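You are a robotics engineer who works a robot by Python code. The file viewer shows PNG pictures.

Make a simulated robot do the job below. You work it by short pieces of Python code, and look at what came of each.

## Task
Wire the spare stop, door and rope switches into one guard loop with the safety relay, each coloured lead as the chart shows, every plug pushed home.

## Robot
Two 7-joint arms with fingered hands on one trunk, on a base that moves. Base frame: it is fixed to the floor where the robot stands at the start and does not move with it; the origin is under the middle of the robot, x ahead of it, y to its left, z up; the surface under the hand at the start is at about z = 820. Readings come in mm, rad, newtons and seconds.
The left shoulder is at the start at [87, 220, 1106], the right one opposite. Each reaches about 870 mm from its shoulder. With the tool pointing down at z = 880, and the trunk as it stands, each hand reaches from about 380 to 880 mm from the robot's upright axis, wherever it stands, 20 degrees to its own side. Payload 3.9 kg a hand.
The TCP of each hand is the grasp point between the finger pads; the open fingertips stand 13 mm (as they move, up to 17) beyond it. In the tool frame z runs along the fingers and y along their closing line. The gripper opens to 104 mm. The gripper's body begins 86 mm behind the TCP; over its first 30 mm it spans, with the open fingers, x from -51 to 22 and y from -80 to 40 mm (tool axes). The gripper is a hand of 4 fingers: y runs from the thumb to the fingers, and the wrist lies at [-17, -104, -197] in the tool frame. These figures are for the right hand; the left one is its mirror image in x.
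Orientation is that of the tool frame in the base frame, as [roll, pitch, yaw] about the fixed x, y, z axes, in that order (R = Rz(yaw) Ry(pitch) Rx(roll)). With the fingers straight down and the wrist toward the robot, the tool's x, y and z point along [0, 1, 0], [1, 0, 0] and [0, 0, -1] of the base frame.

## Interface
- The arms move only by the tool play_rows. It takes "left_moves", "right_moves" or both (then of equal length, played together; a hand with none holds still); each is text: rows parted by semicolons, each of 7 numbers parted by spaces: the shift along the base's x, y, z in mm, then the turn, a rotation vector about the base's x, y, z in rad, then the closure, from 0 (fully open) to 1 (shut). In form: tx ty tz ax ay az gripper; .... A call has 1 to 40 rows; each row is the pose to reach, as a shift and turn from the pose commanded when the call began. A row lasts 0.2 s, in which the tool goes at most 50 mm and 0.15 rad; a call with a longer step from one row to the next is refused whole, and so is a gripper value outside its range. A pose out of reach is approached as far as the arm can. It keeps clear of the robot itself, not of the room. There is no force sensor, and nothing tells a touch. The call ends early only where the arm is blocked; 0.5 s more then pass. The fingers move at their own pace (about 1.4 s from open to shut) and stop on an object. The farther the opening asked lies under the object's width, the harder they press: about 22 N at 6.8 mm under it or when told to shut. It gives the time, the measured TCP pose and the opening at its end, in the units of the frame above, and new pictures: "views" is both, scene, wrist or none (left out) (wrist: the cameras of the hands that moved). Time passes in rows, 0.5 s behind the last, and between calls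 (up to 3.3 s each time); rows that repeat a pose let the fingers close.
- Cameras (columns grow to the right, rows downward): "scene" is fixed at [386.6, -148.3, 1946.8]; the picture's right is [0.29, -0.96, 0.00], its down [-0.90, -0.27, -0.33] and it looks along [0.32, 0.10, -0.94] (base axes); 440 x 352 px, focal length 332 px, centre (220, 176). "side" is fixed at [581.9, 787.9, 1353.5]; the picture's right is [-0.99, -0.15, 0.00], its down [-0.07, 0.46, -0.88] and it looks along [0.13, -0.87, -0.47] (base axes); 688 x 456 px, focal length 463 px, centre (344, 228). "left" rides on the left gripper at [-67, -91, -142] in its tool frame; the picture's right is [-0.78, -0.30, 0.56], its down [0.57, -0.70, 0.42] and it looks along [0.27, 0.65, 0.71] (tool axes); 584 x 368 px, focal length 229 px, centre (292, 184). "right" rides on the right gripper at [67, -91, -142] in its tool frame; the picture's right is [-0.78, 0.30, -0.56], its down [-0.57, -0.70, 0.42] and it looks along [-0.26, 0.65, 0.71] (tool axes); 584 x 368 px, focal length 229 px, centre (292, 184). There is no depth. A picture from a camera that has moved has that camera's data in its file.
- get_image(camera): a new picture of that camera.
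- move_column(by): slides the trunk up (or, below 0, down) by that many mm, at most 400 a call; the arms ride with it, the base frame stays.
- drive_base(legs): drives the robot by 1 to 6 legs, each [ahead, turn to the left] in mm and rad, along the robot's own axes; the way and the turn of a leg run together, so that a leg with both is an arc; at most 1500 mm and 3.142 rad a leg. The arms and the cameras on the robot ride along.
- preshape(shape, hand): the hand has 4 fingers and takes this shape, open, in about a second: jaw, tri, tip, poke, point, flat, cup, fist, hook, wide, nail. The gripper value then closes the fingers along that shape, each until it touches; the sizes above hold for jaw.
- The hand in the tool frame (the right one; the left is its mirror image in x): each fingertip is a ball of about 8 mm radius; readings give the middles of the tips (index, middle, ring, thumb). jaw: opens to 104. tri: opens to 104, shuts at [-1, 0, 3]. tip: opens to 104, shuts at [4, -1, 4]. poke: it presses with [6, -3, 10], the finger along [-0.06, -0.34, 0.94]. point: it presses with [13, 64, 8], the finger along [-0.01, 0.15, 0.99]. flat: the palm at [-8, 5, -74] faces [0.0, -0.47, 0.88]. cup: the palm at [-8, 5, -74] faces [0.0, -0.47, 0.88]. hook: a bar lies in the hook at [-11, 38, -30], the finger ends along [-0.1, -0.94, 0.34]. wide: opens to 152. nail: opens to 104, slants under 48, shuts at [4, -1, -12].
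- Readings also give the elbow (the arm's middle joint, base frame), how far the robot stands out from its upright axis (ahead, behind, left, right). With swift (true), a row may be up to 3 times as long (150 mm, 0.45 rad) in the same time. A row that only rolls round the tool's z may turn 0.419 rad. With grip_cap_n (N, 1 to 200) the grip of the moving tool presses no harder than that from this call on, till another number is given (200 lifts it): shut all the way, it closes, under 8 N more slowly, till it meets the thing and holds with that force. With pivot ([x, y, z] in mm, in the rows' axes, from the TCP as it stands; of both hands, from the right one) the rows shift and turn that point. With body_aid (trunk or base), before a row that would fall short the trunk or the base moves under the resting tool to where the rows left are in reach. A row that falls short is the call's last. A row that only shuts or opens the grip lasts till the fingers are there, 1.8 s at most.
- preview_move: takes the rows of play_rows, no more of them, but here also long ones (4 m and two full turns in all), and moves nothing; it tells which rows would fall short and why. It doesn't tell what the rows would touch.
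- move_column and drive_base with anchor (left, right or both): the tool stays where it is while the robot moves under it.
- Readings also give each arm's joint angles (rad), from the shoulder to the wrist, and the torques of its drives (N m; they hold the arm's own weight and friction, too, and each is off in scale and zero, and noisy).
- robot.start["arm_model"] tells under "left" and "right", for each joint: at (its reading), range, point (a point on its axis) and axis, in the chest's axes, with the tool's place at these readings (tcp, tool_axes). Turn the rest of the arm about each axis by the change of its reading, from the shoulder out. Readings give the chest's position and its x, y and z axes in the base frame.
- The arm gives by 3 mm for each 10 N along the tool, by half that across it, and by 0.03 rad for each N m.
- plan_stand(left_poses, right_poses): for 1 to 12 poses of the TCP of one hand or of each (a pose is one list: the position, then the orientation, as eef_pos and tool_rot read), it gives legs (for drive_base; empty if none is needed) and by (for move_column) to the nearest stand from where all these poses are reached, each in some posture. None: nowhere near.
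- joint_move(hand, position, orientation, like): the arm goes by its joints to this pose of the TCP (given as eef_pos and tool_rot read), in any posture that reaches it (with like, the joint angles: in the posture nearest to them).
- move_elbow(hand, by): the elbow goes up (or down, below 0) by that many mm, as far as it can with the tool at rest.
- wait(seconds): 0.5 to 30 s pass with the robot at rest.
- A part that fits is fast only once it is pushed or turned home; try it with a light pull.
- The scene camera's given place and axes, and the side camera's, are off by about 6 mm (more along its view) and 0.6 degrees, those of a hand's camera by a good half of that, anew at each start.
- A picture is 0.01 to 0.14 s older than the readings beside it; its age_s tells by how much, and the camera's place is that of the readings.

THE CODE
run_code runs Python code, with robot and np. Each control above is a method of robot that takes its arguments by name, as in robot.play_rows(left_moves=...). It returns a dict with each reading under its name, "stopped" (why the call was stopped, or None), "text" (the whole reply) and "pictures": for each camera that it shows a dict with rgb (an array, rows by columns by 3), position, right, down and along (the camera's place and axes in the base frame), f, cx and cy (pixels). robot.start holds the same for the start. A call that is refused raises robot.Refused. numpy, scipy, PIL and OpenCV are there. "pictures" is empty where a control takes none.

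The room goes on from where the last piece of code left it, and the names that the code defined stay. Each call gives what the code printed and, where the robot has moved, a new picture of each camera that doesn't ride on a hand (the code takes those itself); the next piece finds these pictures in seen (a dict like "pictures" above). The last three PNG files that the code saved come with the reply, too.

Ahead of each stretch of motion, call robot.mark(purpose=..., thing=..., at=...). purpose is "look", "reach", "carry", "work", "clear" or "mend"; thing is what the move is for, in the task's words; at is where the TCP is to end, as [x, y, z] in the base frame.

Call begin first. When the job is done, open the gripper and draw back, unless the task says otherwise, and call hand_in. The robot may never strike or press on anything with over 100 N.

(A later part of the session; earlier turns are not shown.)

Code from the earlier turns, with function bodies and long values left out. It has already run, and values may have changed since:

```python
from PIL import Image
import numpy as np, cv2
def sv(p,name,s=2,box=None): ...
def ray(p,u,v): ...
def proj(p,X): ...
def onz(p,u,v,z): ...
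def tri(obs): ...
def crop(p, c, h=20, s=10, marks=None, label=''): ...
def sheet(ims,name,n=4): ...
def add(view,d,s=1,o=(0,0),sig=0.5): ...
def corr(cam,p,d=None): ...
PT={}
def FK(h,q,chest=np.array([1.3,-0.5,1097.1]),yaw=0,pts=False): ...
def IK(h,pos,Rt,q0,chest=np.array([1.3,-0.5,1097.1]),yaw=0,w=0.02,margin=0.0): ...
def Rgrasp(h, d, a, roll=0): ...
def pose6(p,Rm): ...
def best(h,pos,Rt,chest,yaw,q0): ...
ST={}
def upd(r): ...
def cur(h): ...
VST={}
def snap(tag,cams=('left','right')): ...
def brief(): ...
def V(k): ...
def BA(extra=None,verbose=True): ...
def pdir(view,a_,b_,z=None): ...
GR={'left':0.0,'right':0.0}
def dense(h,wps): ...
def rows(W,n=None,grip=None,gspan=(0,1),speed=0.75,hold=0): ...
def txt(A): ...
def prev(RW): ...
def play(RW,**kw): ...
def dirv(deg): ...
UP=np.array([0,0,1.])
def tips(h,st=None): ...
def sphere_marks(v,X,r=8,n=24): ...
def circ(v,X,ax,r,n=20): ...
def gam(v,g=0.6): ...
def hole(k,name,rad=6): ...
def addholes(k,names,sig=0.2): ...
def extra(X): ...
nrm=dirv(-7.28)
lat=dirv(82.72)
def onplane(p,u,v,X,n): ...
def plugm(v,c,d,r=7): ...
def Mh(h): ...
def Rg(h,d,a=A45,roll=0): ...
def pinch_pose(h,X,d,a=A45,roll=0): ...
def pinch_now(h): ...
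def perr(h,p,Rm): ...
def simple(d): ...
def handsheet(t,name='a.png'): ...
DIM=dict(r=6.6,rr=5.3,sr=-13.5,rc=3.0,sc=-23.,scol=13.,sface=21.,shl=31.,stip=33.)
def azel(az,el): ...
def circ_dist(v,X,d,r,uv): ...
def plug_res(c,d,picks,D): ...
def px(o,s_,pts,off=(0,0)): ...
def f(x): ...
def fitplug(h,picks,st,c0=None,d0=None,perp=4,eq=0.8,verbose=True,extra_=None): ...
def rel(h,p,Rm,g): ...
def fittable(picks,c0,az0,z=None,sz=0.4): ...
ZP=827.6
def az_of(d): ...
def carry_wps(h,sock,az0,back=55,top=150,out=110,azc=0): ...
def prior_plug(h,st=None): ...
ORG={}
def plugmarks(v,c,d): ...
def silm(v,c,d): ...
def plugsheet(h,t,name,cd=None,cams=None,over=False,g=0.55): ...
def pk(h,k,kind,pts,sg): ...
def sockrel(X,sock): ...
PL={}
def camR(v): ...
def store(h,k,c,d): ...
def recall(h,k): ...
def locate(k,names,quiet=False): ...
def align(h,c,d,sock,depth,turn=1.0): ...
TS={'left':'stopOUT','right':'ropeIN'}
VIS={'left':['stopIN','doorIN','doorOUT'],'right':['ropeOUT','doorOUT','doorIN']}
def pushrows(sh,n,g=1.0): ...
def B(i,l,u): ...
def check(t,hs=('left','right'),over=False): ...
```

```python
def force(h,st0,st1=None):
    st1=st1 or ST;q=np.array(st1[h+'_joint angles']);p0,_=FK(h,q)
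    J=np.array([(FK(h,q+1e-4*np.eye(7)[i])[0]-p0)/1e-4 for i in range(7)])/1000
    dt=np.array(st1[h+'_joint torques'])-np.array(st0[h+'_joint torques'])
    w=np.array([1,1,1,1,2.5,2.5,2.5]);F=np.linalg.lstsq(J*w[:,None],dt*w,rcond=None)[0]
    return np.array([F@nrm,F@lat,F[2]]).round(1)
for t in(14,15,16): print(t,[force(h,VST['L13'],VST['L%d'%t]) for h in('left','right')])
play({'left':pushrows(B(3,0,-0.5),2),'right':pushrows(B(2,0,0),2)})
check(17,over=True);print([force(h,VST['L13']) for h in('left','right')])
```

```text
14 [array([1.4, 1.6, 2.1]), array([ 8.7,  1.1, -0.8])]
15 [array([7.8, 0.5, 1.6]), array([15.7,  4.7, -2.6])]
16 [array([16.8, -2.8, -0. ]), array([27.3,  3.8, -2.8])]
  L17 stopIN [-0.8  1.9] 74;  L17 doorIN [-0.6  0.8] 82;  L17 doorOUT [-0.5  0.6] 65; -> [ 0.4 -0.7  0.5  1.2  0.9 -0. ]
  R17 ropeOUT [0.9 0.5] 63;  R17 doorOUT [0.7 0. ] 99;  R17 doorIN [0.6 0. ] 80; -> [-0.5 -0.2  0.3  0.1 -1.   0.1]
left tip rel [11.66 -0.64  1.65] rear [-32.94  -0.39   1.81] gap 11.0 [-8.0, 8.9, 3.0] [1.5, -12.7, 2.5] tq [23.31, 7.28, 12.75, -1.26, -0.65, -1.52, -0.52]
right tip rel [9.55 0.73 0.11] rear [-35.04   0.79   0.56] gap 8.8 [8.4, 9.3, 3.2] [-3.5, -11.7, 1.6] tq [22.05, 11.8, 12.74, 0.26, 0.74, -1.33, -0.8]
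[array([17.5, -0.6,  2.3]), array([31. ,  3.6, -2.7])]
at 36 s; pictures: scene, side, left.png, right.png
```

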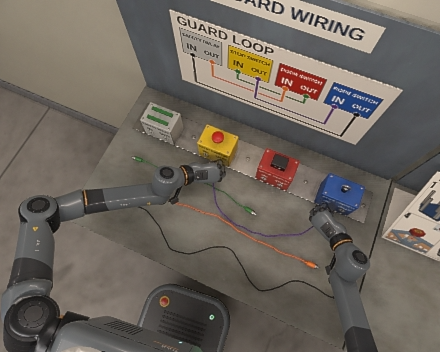

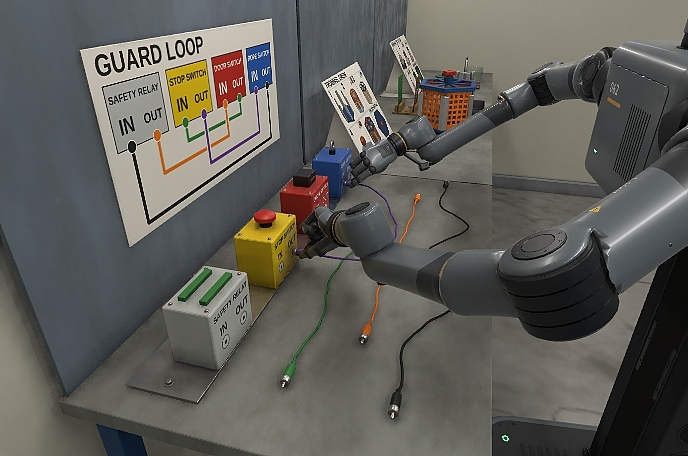

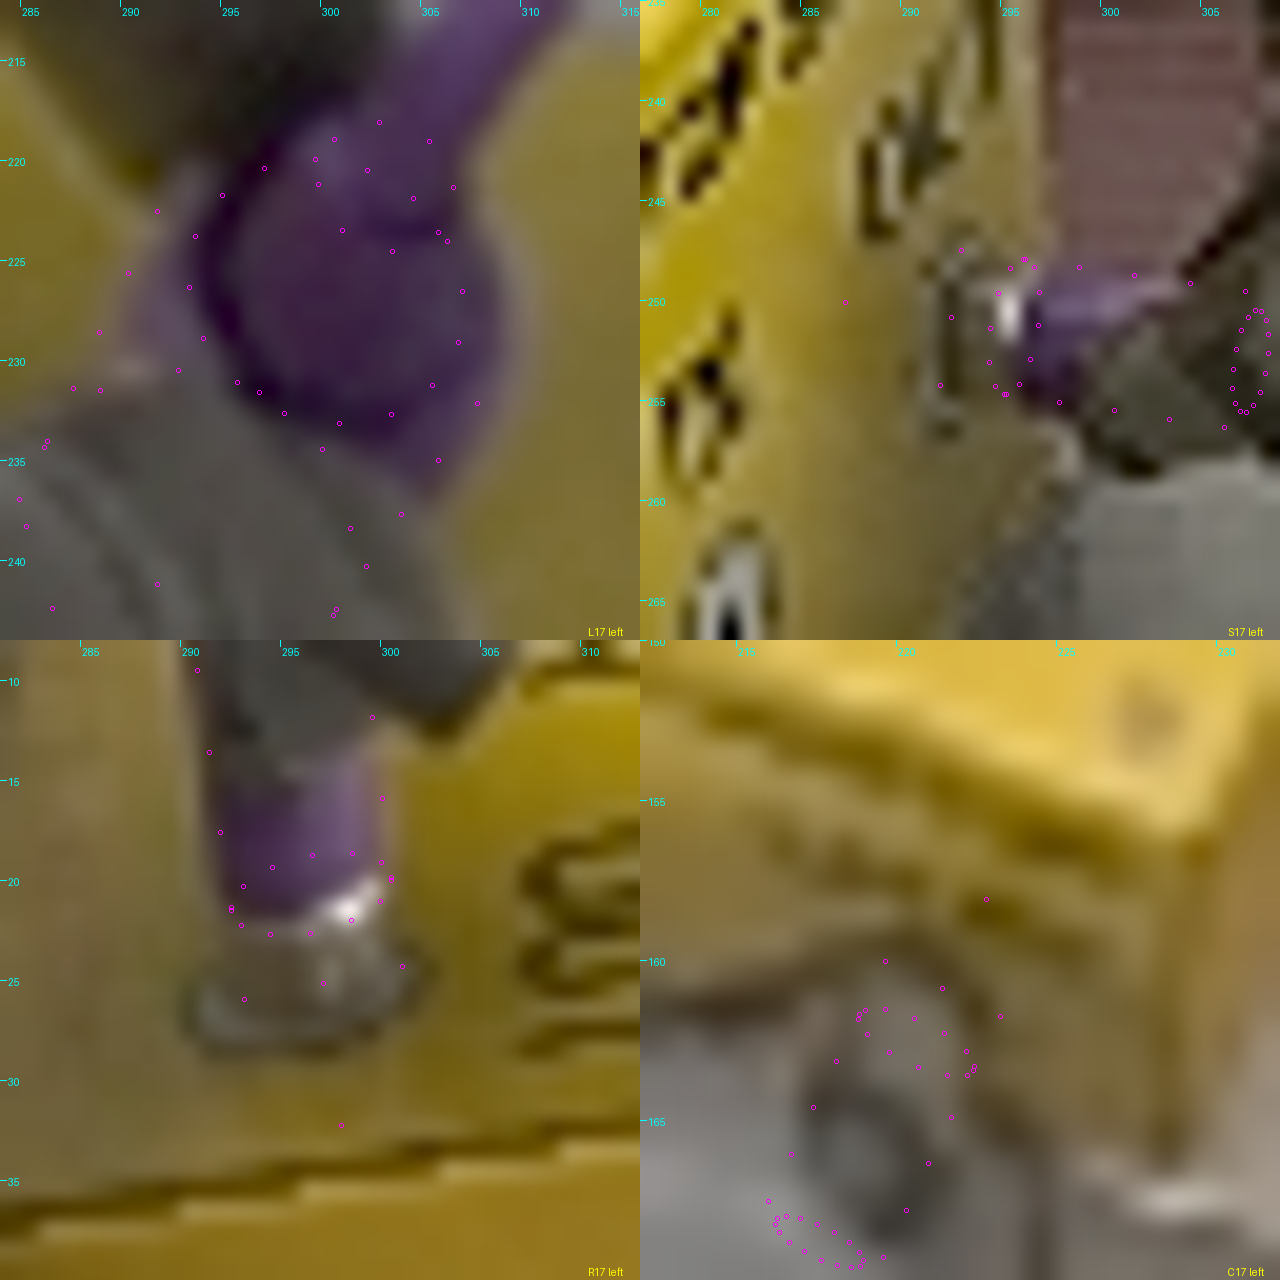

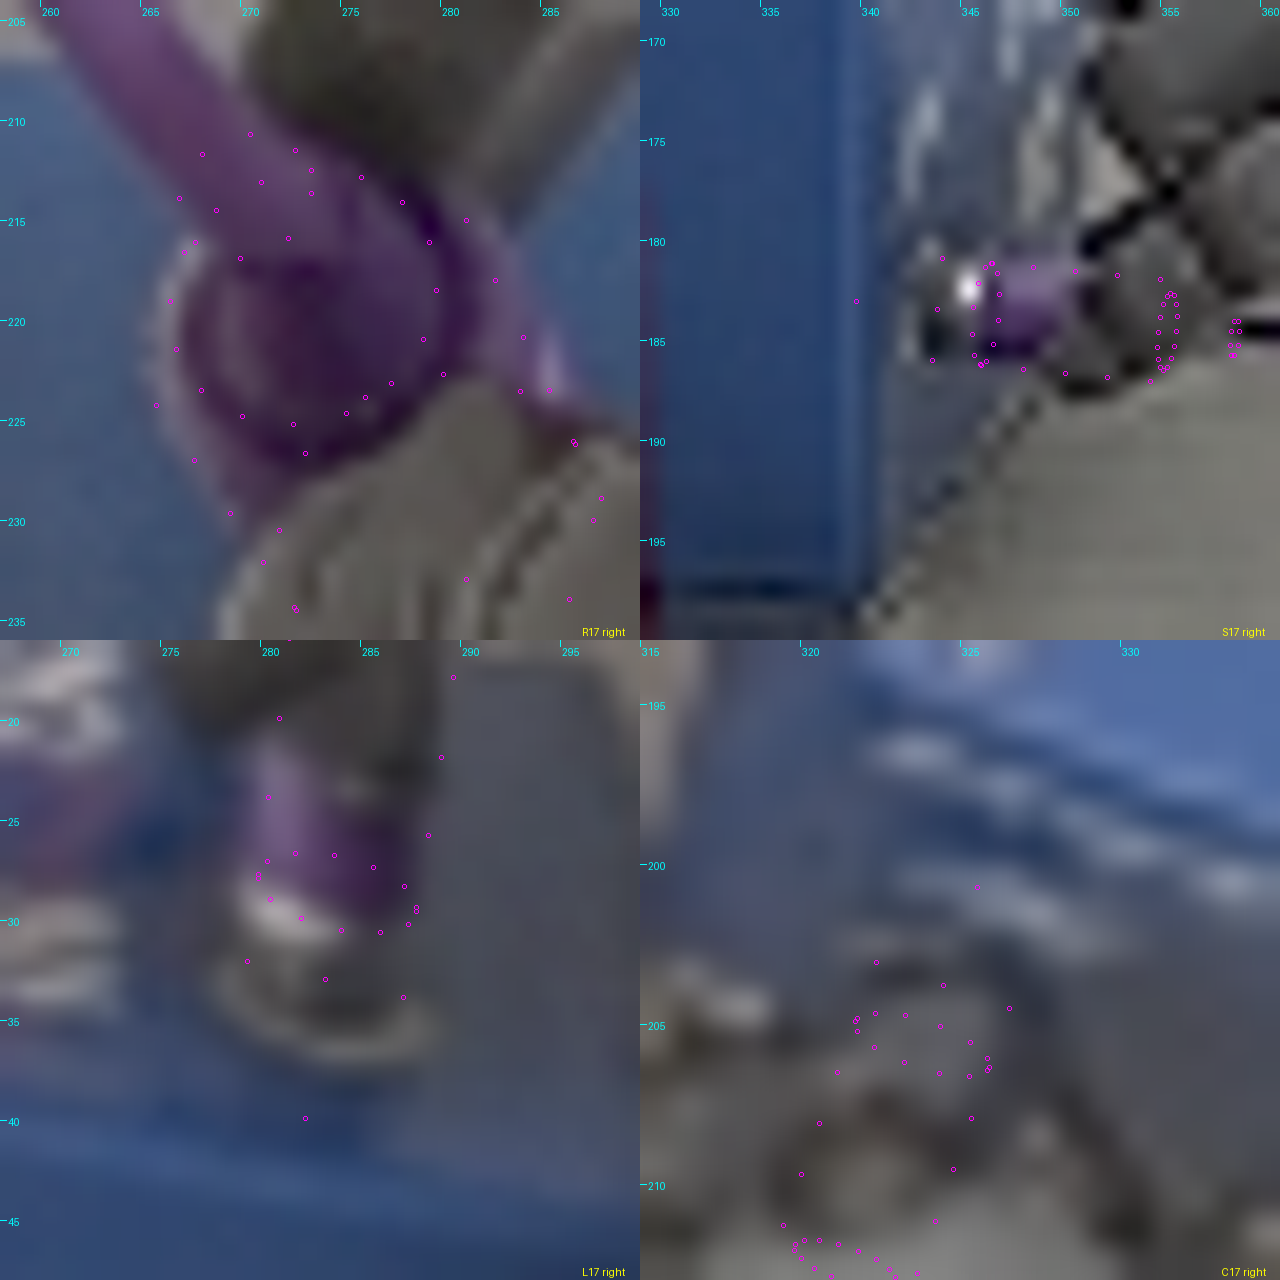

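```python
robot.mark(purpose='work',thing='purple lead: light pull on both plugs',at=[float(v) for v in cur('left')[0]+B(-2,0,0)])
play({'left':pushrows(B(-14,0,0),3),'right':pushrows(B(-13.6,0,0),3)})
check(18,over=True);print([force(h,VST['L13']) for h in('left','right')])
```

```text
L18 stopIN [-2.8  2.4] 80;  L18 doorIN [-1.6  1.1] 80;  L18 doorOUT [-1.4  1. ] 64; -> [ 1.4 -0.9  0.5  1.9  2.3 -1.1]
  R18 ropeOUT [0.5 0.1] 73;  R18 doorOUT [0.2 0.3] 108;  R18 doorIN [0.1 0.3] 91; -> [-0.3 -0.1 -0.2  0.5 -0.3  0.5]
left tip rel [ 9.5   1.04 -0.66] rear [-35.1    1.1   -0.63] gap 11.4 [-8.0, 10.3, 2.8] [2.2, -13.0, 1.9] tq [15.88, 5.17, 7.05, 3.13, -0.34, 0.31, 0.14]
right tip rel [ 7.75  0.09 -0.63] rear [-36.85   0.3   -0.44] gap 8.6 [8.4, 9.3, 3.2] [-5.5, -11.5, 2.1] tq [11.79, 11.2, 7.47, 3.2, 0.05, 1.25, 0.19]
[array([-2.3,  1.4,  0.5]), array([-1. ,  1.5,  2.1])]
at 38 s; pictures: scene, side, left.png, right.png
```

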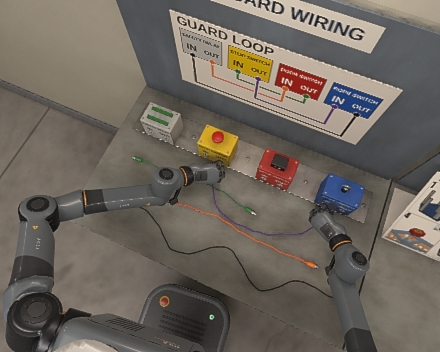

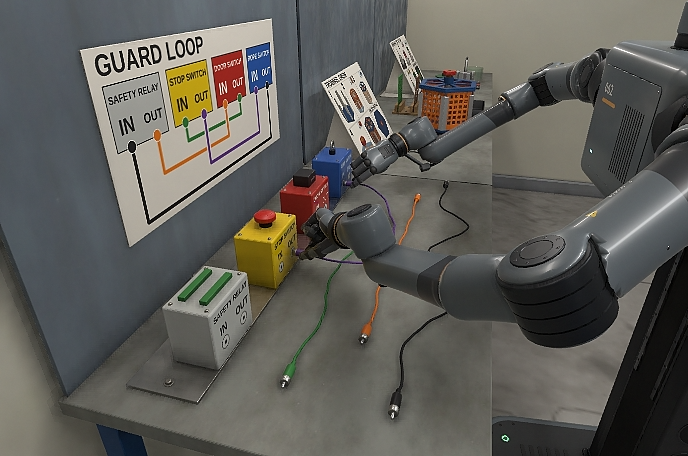

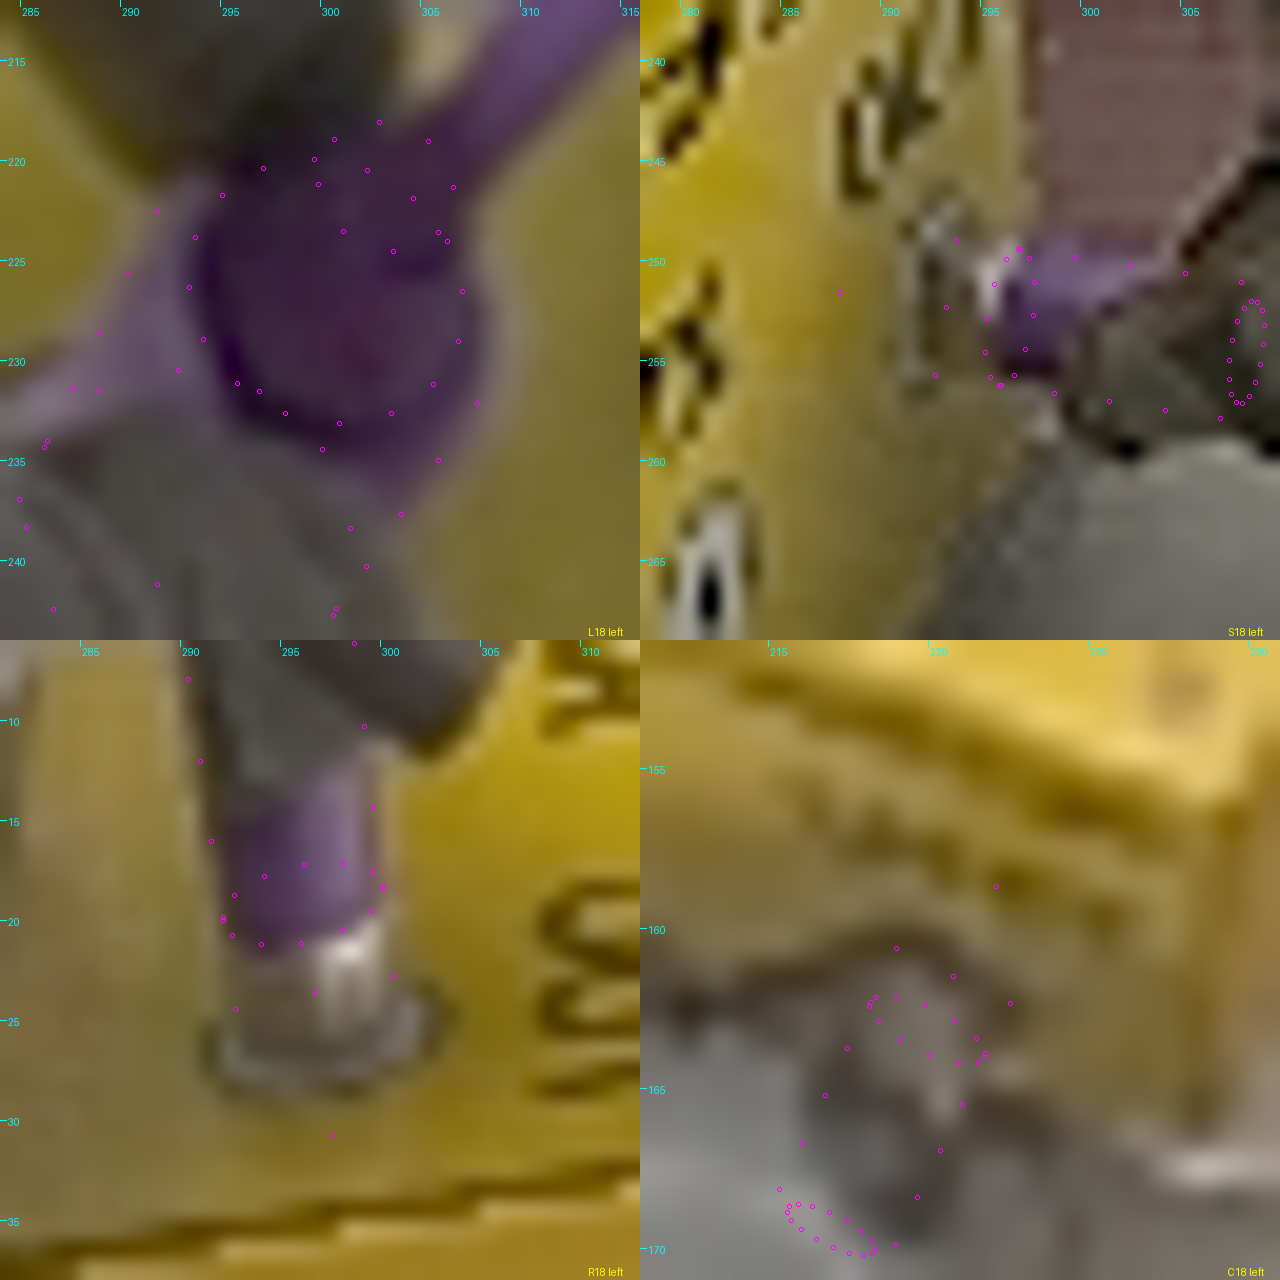

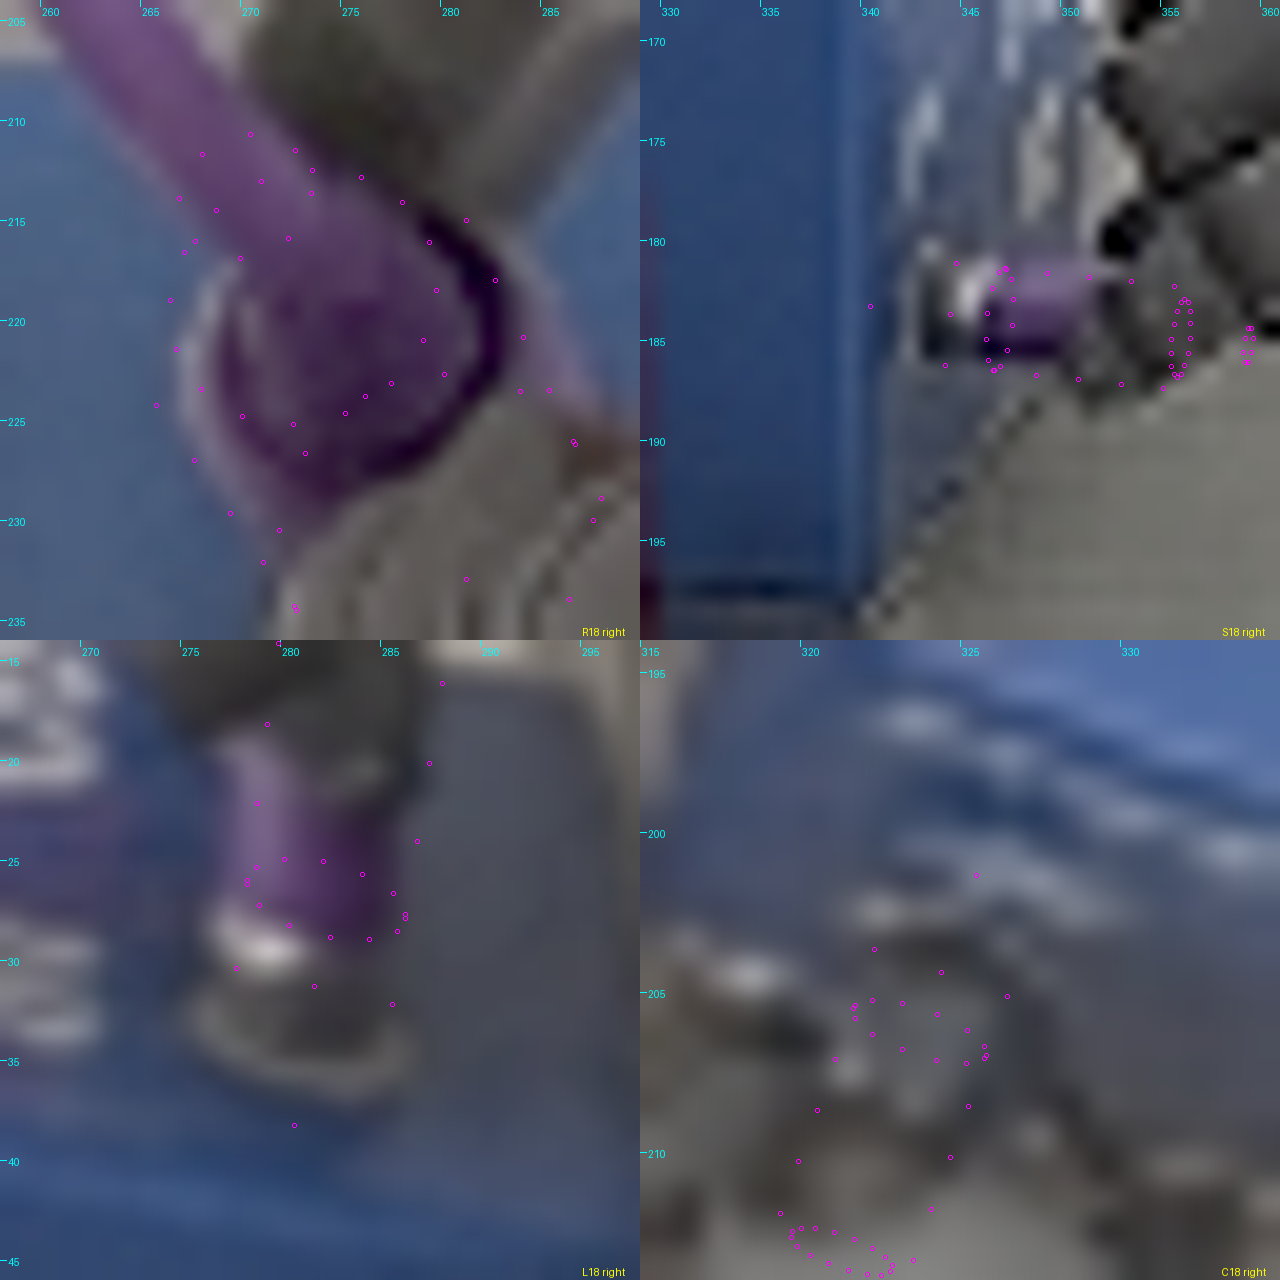

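```python
play({'left':pushrows(B(-2.5,0,0),1),'right':pushrows(B(-2.5,0,0),1)})
check(19,over=True);print([force(h,VST['L13']) for h in('left','right')])
def depthsheet(ts,name='a.png',hs=('left','right')):
    ims=[]
    for h in hs:
        oth='R' if h=='left' else 'L'
        for t in ts:
            v=V(oth+str(t));X=PT[TS[h]];c=X-(21.6)*nrm
            ims.append(crop(gam(v,.7),proj(v,X-6*nrm),11,14,circ(v,c+13*nrm,nrm,7,16)+circ(v,X,nrm,10.5,16),h+str(t)))
    sheet(ims,name,len(ts))
depthsheet([15,17,18,19])
```

```text
L19 stopIN [-2.8  2.5] 85;  L19 doorIN [-1.6  1.1] 83;  L19 doorOUT [-1.4  1. ] 65; -> [ 1.4 -0.9  0.5  1.9  2.3 -1.1]
  R19 ropeOUT [0.5 0.2] 66;  R19 doorOUT [0.2 0.4] 95;  R19 doorIN [0.1 0.3] 79; -> [-0.2 -0.1 -0.2  0.5 -0.2  0.4]
left tip rel [ 9.2   1.15 -0.76] rear [-35.4    1.15  -0.73] gap 10.5 [-8.0, 10.3, 2.8] [2.9, -12.1, 2.3] tq [15.11, 4.16, 7.03, 4.31, -0.42, 0.49, 0.22]
right tip rel [ 7.51 -0.22 -0.29] rear [-37.09  -0.04  -0.14] gap 8.5 [8.4, 9.3, 3.2] [-5.5, -11.5, 2.1] tq [10.48, 10.8, 6.33, 3.63, 0.0, 1.57, 0.4]
[array([-4.2,  0.7,  0.7]), array([-4.3,  1.8,  1.7])]
at 38 s; pictures: scene, side, left.png, right.png, a.png
```

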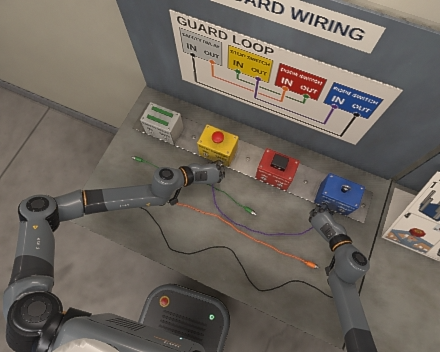

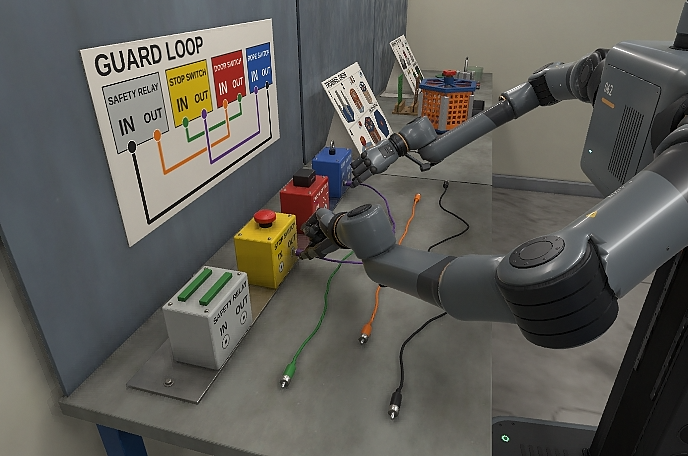

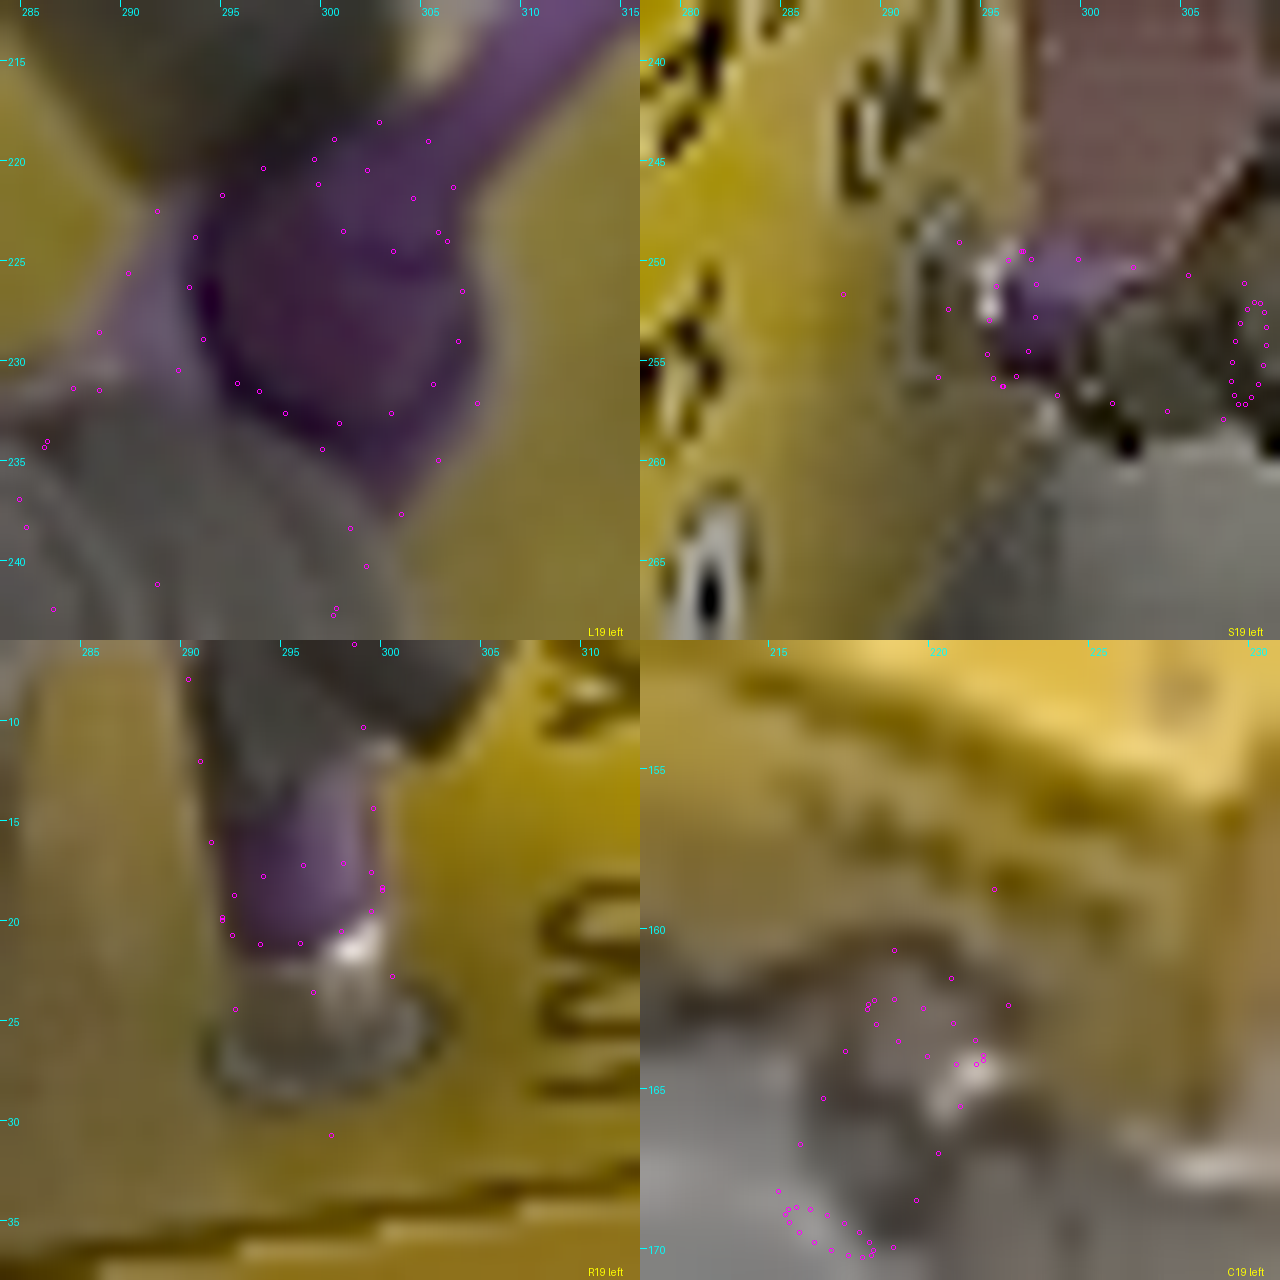

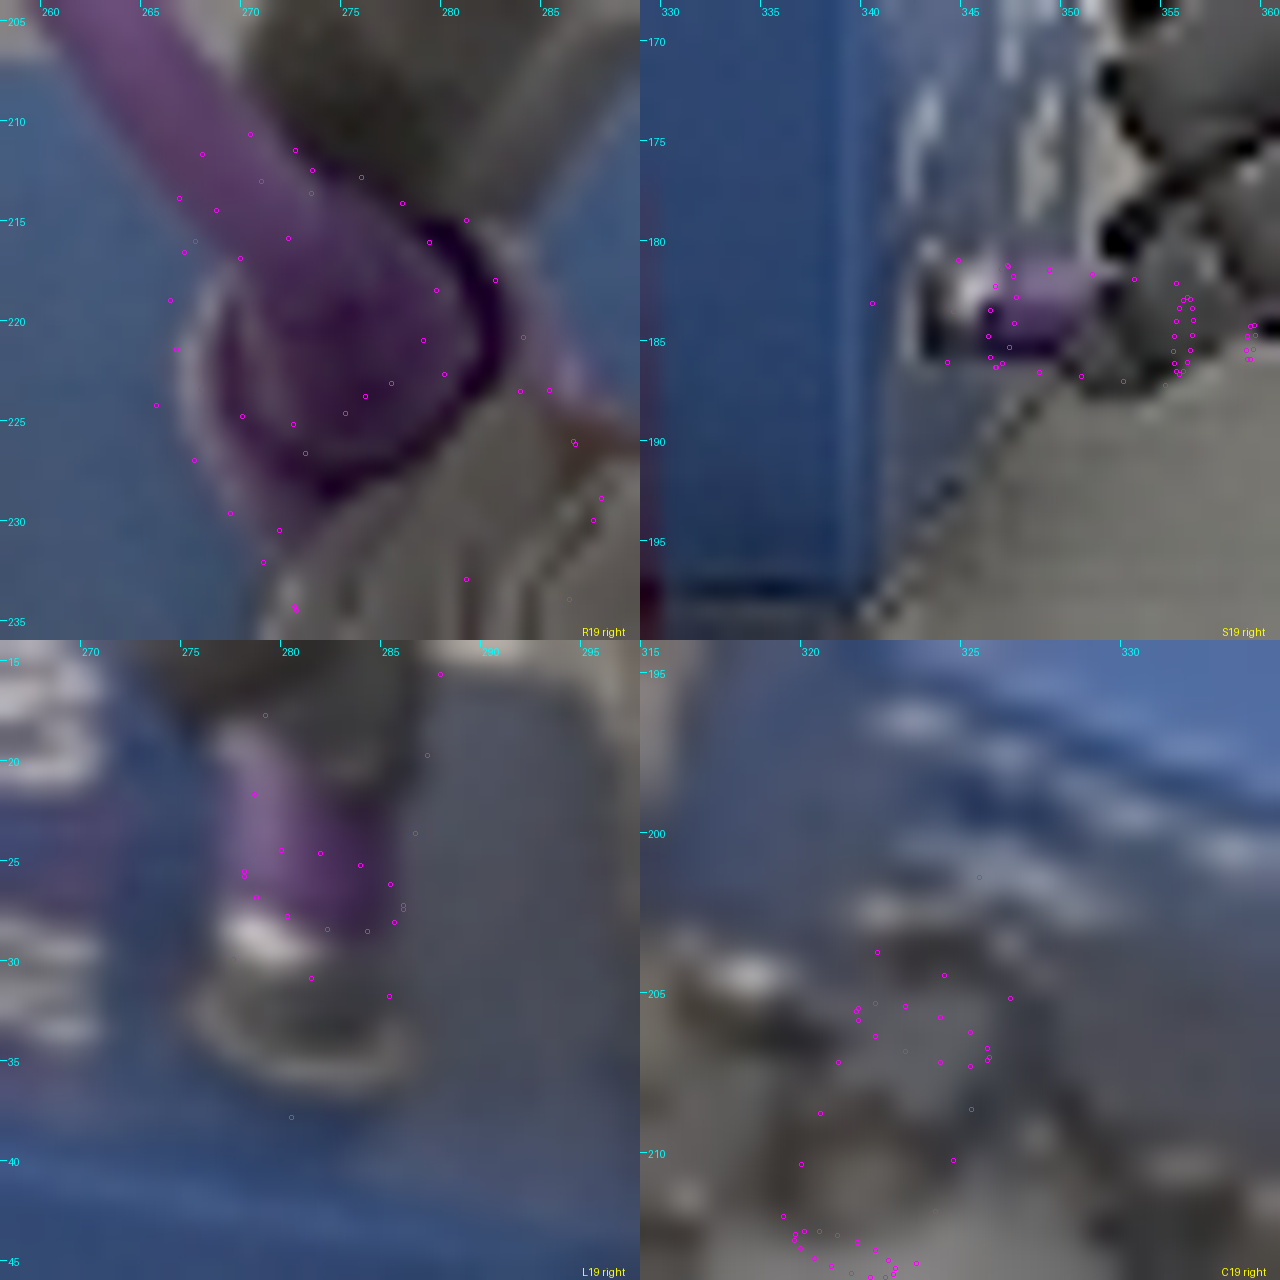

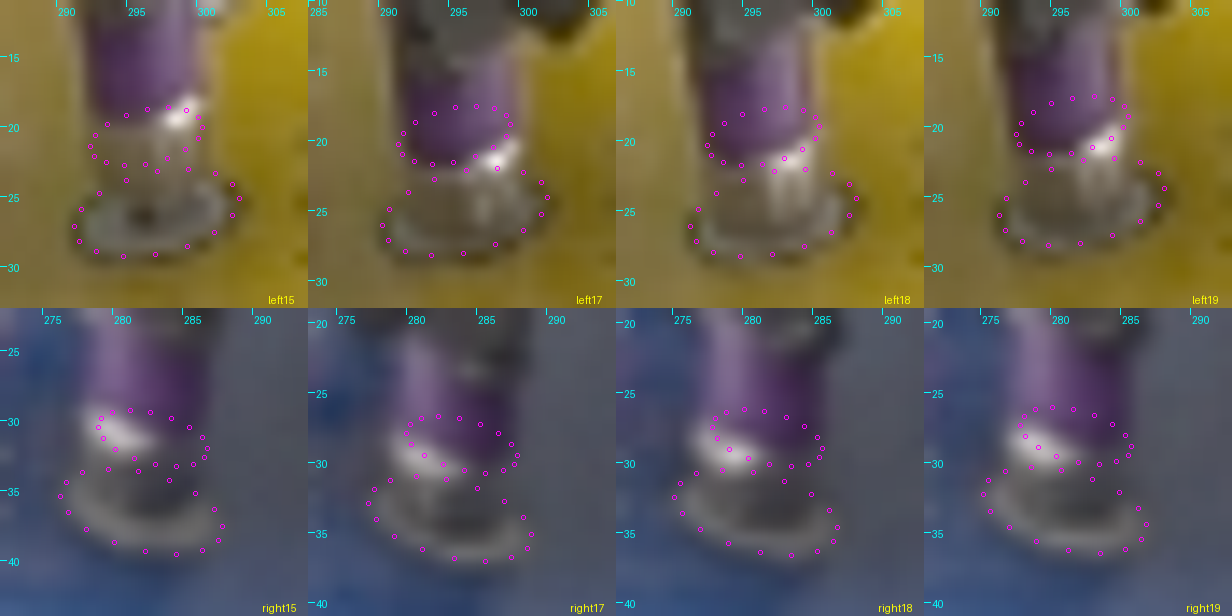

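```python
def tablesheet(items,name):
    ims=[]
    for j,(key,k,X,hh,sc_,cd) in enumerate(items):
        v=V(k);uv=proj(v,X)
        ORG[(key,k)]=((int(round(uv[0]))-hh,int(round(uv[1]))-hh),sc_,((j%3)*420,(j//3)*420))
        im=crop(gam(v,.75),uv,hh,sc_,plugmarks(v,*cd) if cd else None,k+' '+key);c_=Image.new('RGB',(420,420));c_.paste(im,(0,0));ims.append(c_)
    sheet(ims,name,3)
gR=onz(V('C19'),248,210.5,ZP);gL=np.array([740.5,287,ZP]);print(gR)
tablesheet([('gR','C19',gR,14,15,None),('gR','L19',gR,30,7,None),('gR','R19',gR,21,10,None),('gL','C19',gL,14,15,None),('gL','S19',gL,21,10,None),('gL','L2',gL,14,15,None)],'a.png')
sv(gam(V('C19'),.8),'b.png',5,(95,130,375,320))
```

```text
[ 671.19 -145.85  827.6 ]
at 38 s; pictures: a.png, b.png
```

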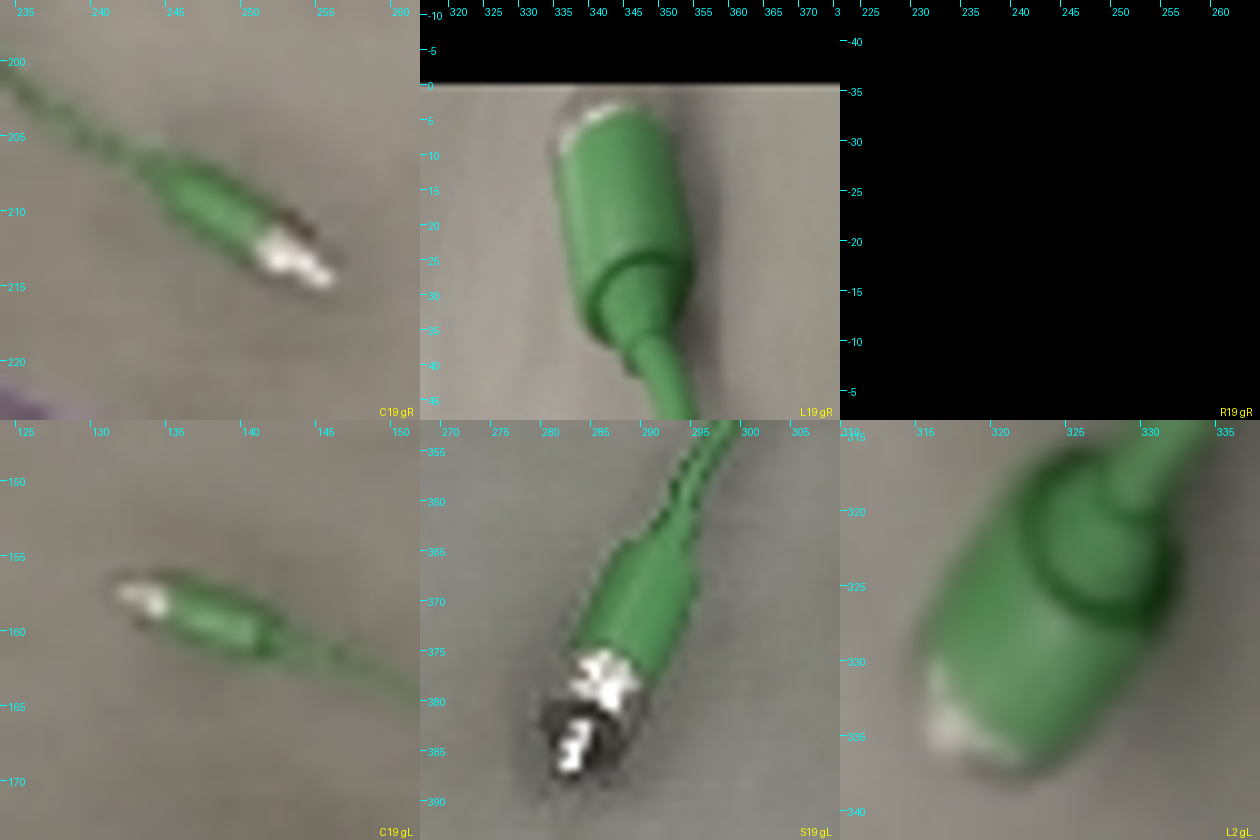

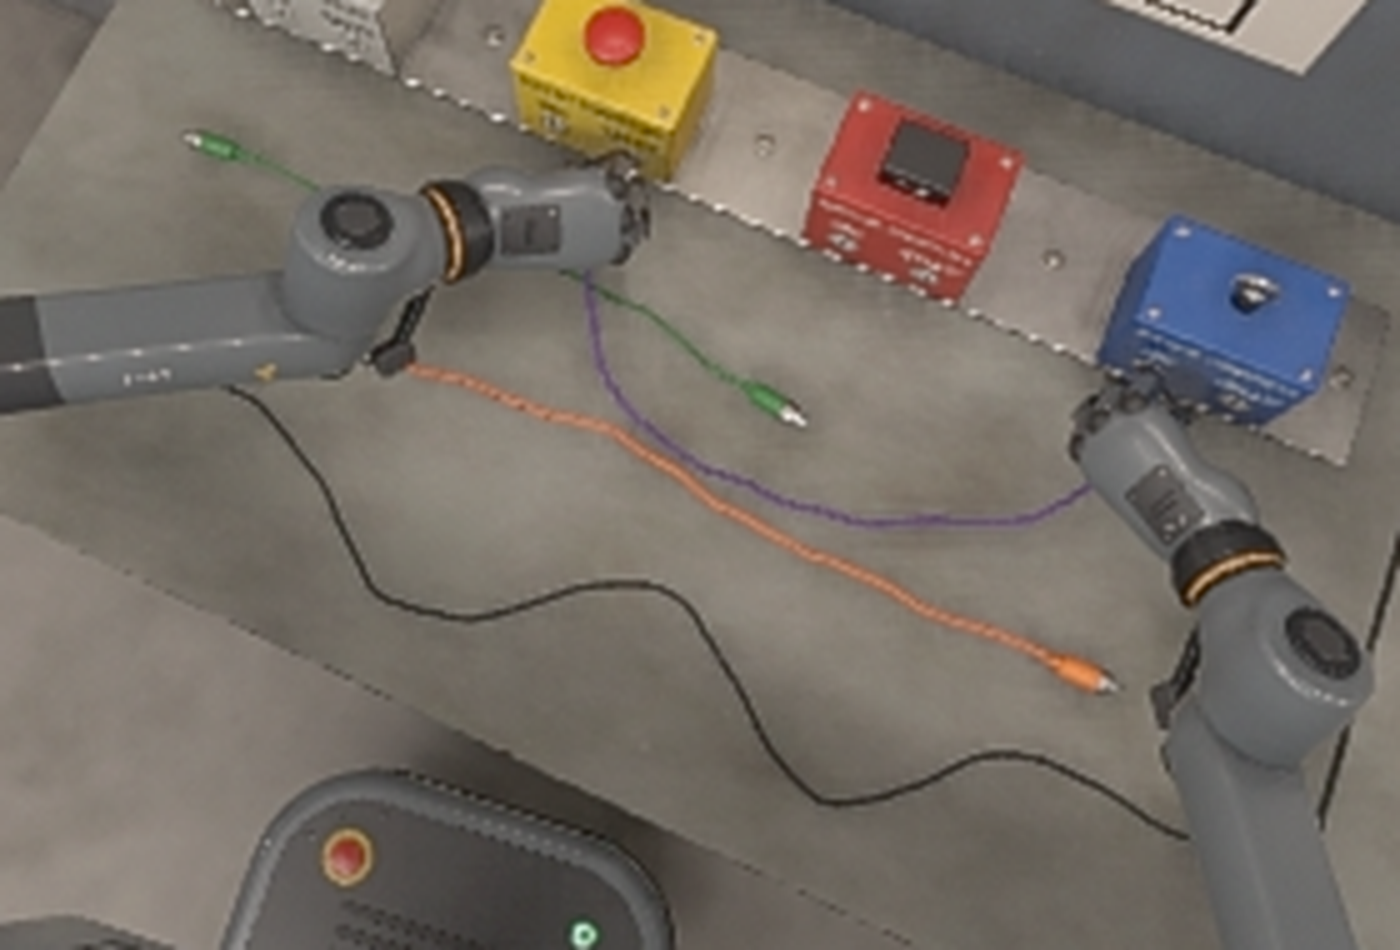

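```python
h='gR';cr,dr=fittable([pk(h,'C19',0,[(215,210)],.5),pk(h,'C19','shl',[(322,277)],.5),pk(h,'L19','ring',[(595,310),(625,265),(660,255),(686,275)],.6),pk(h,'L19','sil',[(555,170),(583,310),(672,130),(694,255)],.6),pk(h,'L19','col',[(570,145),(595,118),(625,105)],.6)],gR,-105)
h='gL';cl,dl=fittable([pk(h,'C19',0,[(222,625)],.5),pk(h,'C19','shl',[(130,594)],.5),pk(h,'S19','shl',[(570,765)],.6),pk(h,'S19','sil',[(575,640),(620,550),(660,680),(697,590)],.5),pk(h,'L2','ring',[(1030,520),(1065,595),(1130,622),(1160,600),(1070,460)],.4),pk(h,'L2','sil',[(925,630),(1020,470),(1085,735),(1170,610)],.4),pk(h,'L2','col',[(935,680),(985,745)],.4)],gL,85)
def approach_wps(h,c,d,hover=14,top=75):
    X0=pinch_now(h);g=c-4.5*d;g[2]=828.6;az1=az_of(d);az0=-7.28
    X1=X0-nrm*14+UP*32
    X2=X0+(g-X0)*0.45-nrm*12;X2[2]=X0[2]+top
    X3=g+(X0-g)*[.06,.06,0]+UP*55
    return [pinch_pose(h,X1,dirv(az0)),pinch_pose(h,X2,dirv(az0+(az1-az0)*0.5)),pinch_pose(h,X3,dirv(az0+(az1-az0)*0.97)),pinch_pose(h,g+UP*hover,d)]
W={'left':approach_wps('left',cl,dl),'right':approach_wps('right',cr,dr)}
for h in W: print([w[0].round() for w in W[h]])
def with_release(W,g=0.72,fwd=3.0):
    GR['left']=GR['right']=g
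    RW=rows(W,speed=0.8)
    for h in RW:
        RW[h]=np.vstack([[*B(fwd,0,0),0,0,0,1],[*B(fwd,0,0),0,0,0,g],RW[h]])
        RW[h][2:4,:3]+=np.outer([.7,.35],B(fwd,0,0))
    return RW
RW=with_release(W);prev(RW)
```

```text
c [ 673.58 -145.45  827.1 ] az -106.4 cost 2.1 [-0.5 -0.3 -0.6 -0.4 -0.  -0.8 -0.   0.5  0.7 -0.8  0.3 -0.5 -0.1 -0.2  0.2 -1.2]
c [741.24 284.37 827.48] az 85.8 cost 4.1 [ 0.3 -0.1 -1.5 -1.1  0.2 -0.9 -0.3 -1.   0.4  0.  -0.1 -1.   0.7  0.7  0.7  0.   0.3 -0.4 -1.1  0.7  0.1 -0.3]
[array([766.,  -2., 898.]), array([750., 126., 941.]), array([742., 263., 889.]), array([740., 280., 848.])]
[array([ 717., -381.,  899.]), array([ 693., -273.,  942.]), array([ 678., -156.,  889.]), array([ 674., -141.,  848.])]
25 rows: every row is in reach
left fingertips at the last pose, as now bent (base frame): [[748.0, 277.0, 843.0], [726.0, 247.0, 896.0], [720.0, 255.0, 913.0], [724.0, 282.0, 847.0]]
right fingertips at the last pose, as now bent (base frame): [[683.0, -144.0, 843.0], [674.0, -108.0, 896.0], [664.0, -114.0, 913.0], [659.0, -142.0, 848.0]]
at 38 s; pictures: scene, side
```

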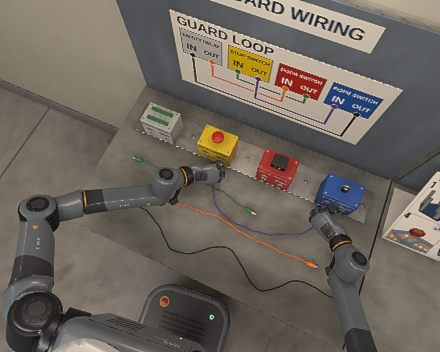

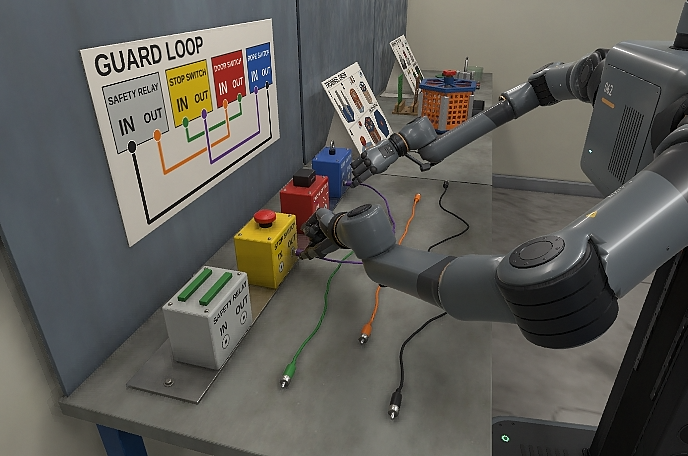

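```python
W={'left':approach_wps('left',cl,dl,hover=4),'right':approach_wps('right',cr,dr,hover=4)}
Wc={h:[(p+B(2.5,0,0),Rm) for p,Rm in W[h]] for h in W}
RW=with_release(Wc)
robot.mark(purpose='clear',thing='purple lead plugs',at=[float(v) for v in W['left'][0][0]])
play({h:A[:2] for h,A in RW.items()})
RW2={h:A[2:]-np.r_[A[1,:3],0,0,0,0] for h,A in RW.items()}
robot.mark(purpose='reach',thing='green lead plugs',at=[float(v) for v in W['left'][-1][0]])
play(RW2);snap(20,('left','right','side','scene'));brief()
for h in W: print(h,perr(h,*W[h][-1]),tips(h))
def straddle(t,cds):
    ims=[]
    for h,(c,d) in cds.items():
        k=h[0].upper()+str(t);v=V(k);uv=proj(v,c-5*d);i_,t_=tips(h)
        ORG[(h,k)]=((int(round(uv[0]))-32,int(round(uv[1]))-32),10,(len(ims)*640,0))
        ims.append(crop(gam(v),uv,32,10,plugmarks(v,c,d),k))
    sheet(ims,'a.png',2)
straddle(20,{'left':(cl,dl),'right':(cr,dr)})
sheet([Image.fromarray(gam(V(k),.8)['rgb']) for k in['L20','R20']],'b.png',2)
```

```text
left [739.4, 278.7, 835.9] [2.853, -0.746, 1.855] gap 28.0 tips [-9.6, 21.5, 5.0] [-0.1, -23.9, 3.2] 
   q [0.826, 0.894, -1.388, 1.698, 0.017, -1.585, 1.204] elbow [409.4, 401.5, 1069.7] tq [14.92, 5.79, 6.9, 3.09, -1.42, -0.59, 0.06]
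right [674.8, -140.2, 838.2] [2.848, 0.748, 0.94] gap 29.7 tips [9.4, 20.8, 3.6] [0.3, -23.1, 2.7] 
   q [0.529, 0.12, -0.883, 1.323, -0.586, -1.972, 0.951] elbow [370.3, -219.6, 945.7] tq [15.84, -1.65, 3.13, 6.28, -1.22, -0.16, 0.08]
t 45.5 base [127.9, -2.9, -0.005] chest [129.8, 1.1, 1187.4]
left (array([-0.4 , -1.29, -2.17]), array([4.2, 5.6, 0.3])) (array([762.78, 277.25, 830.36]), array([716.42, 278.89, 828.58]))
right (array([0.5 , 1.24, 0.08]), array([-6.1,  2.2,  4.8])) (array([ 696.82, -145.58,  833.69]), array([ 653.99, -132.53,  831.2 ]))
at 46 s; pictures: scene, side, a.png, b.png
```

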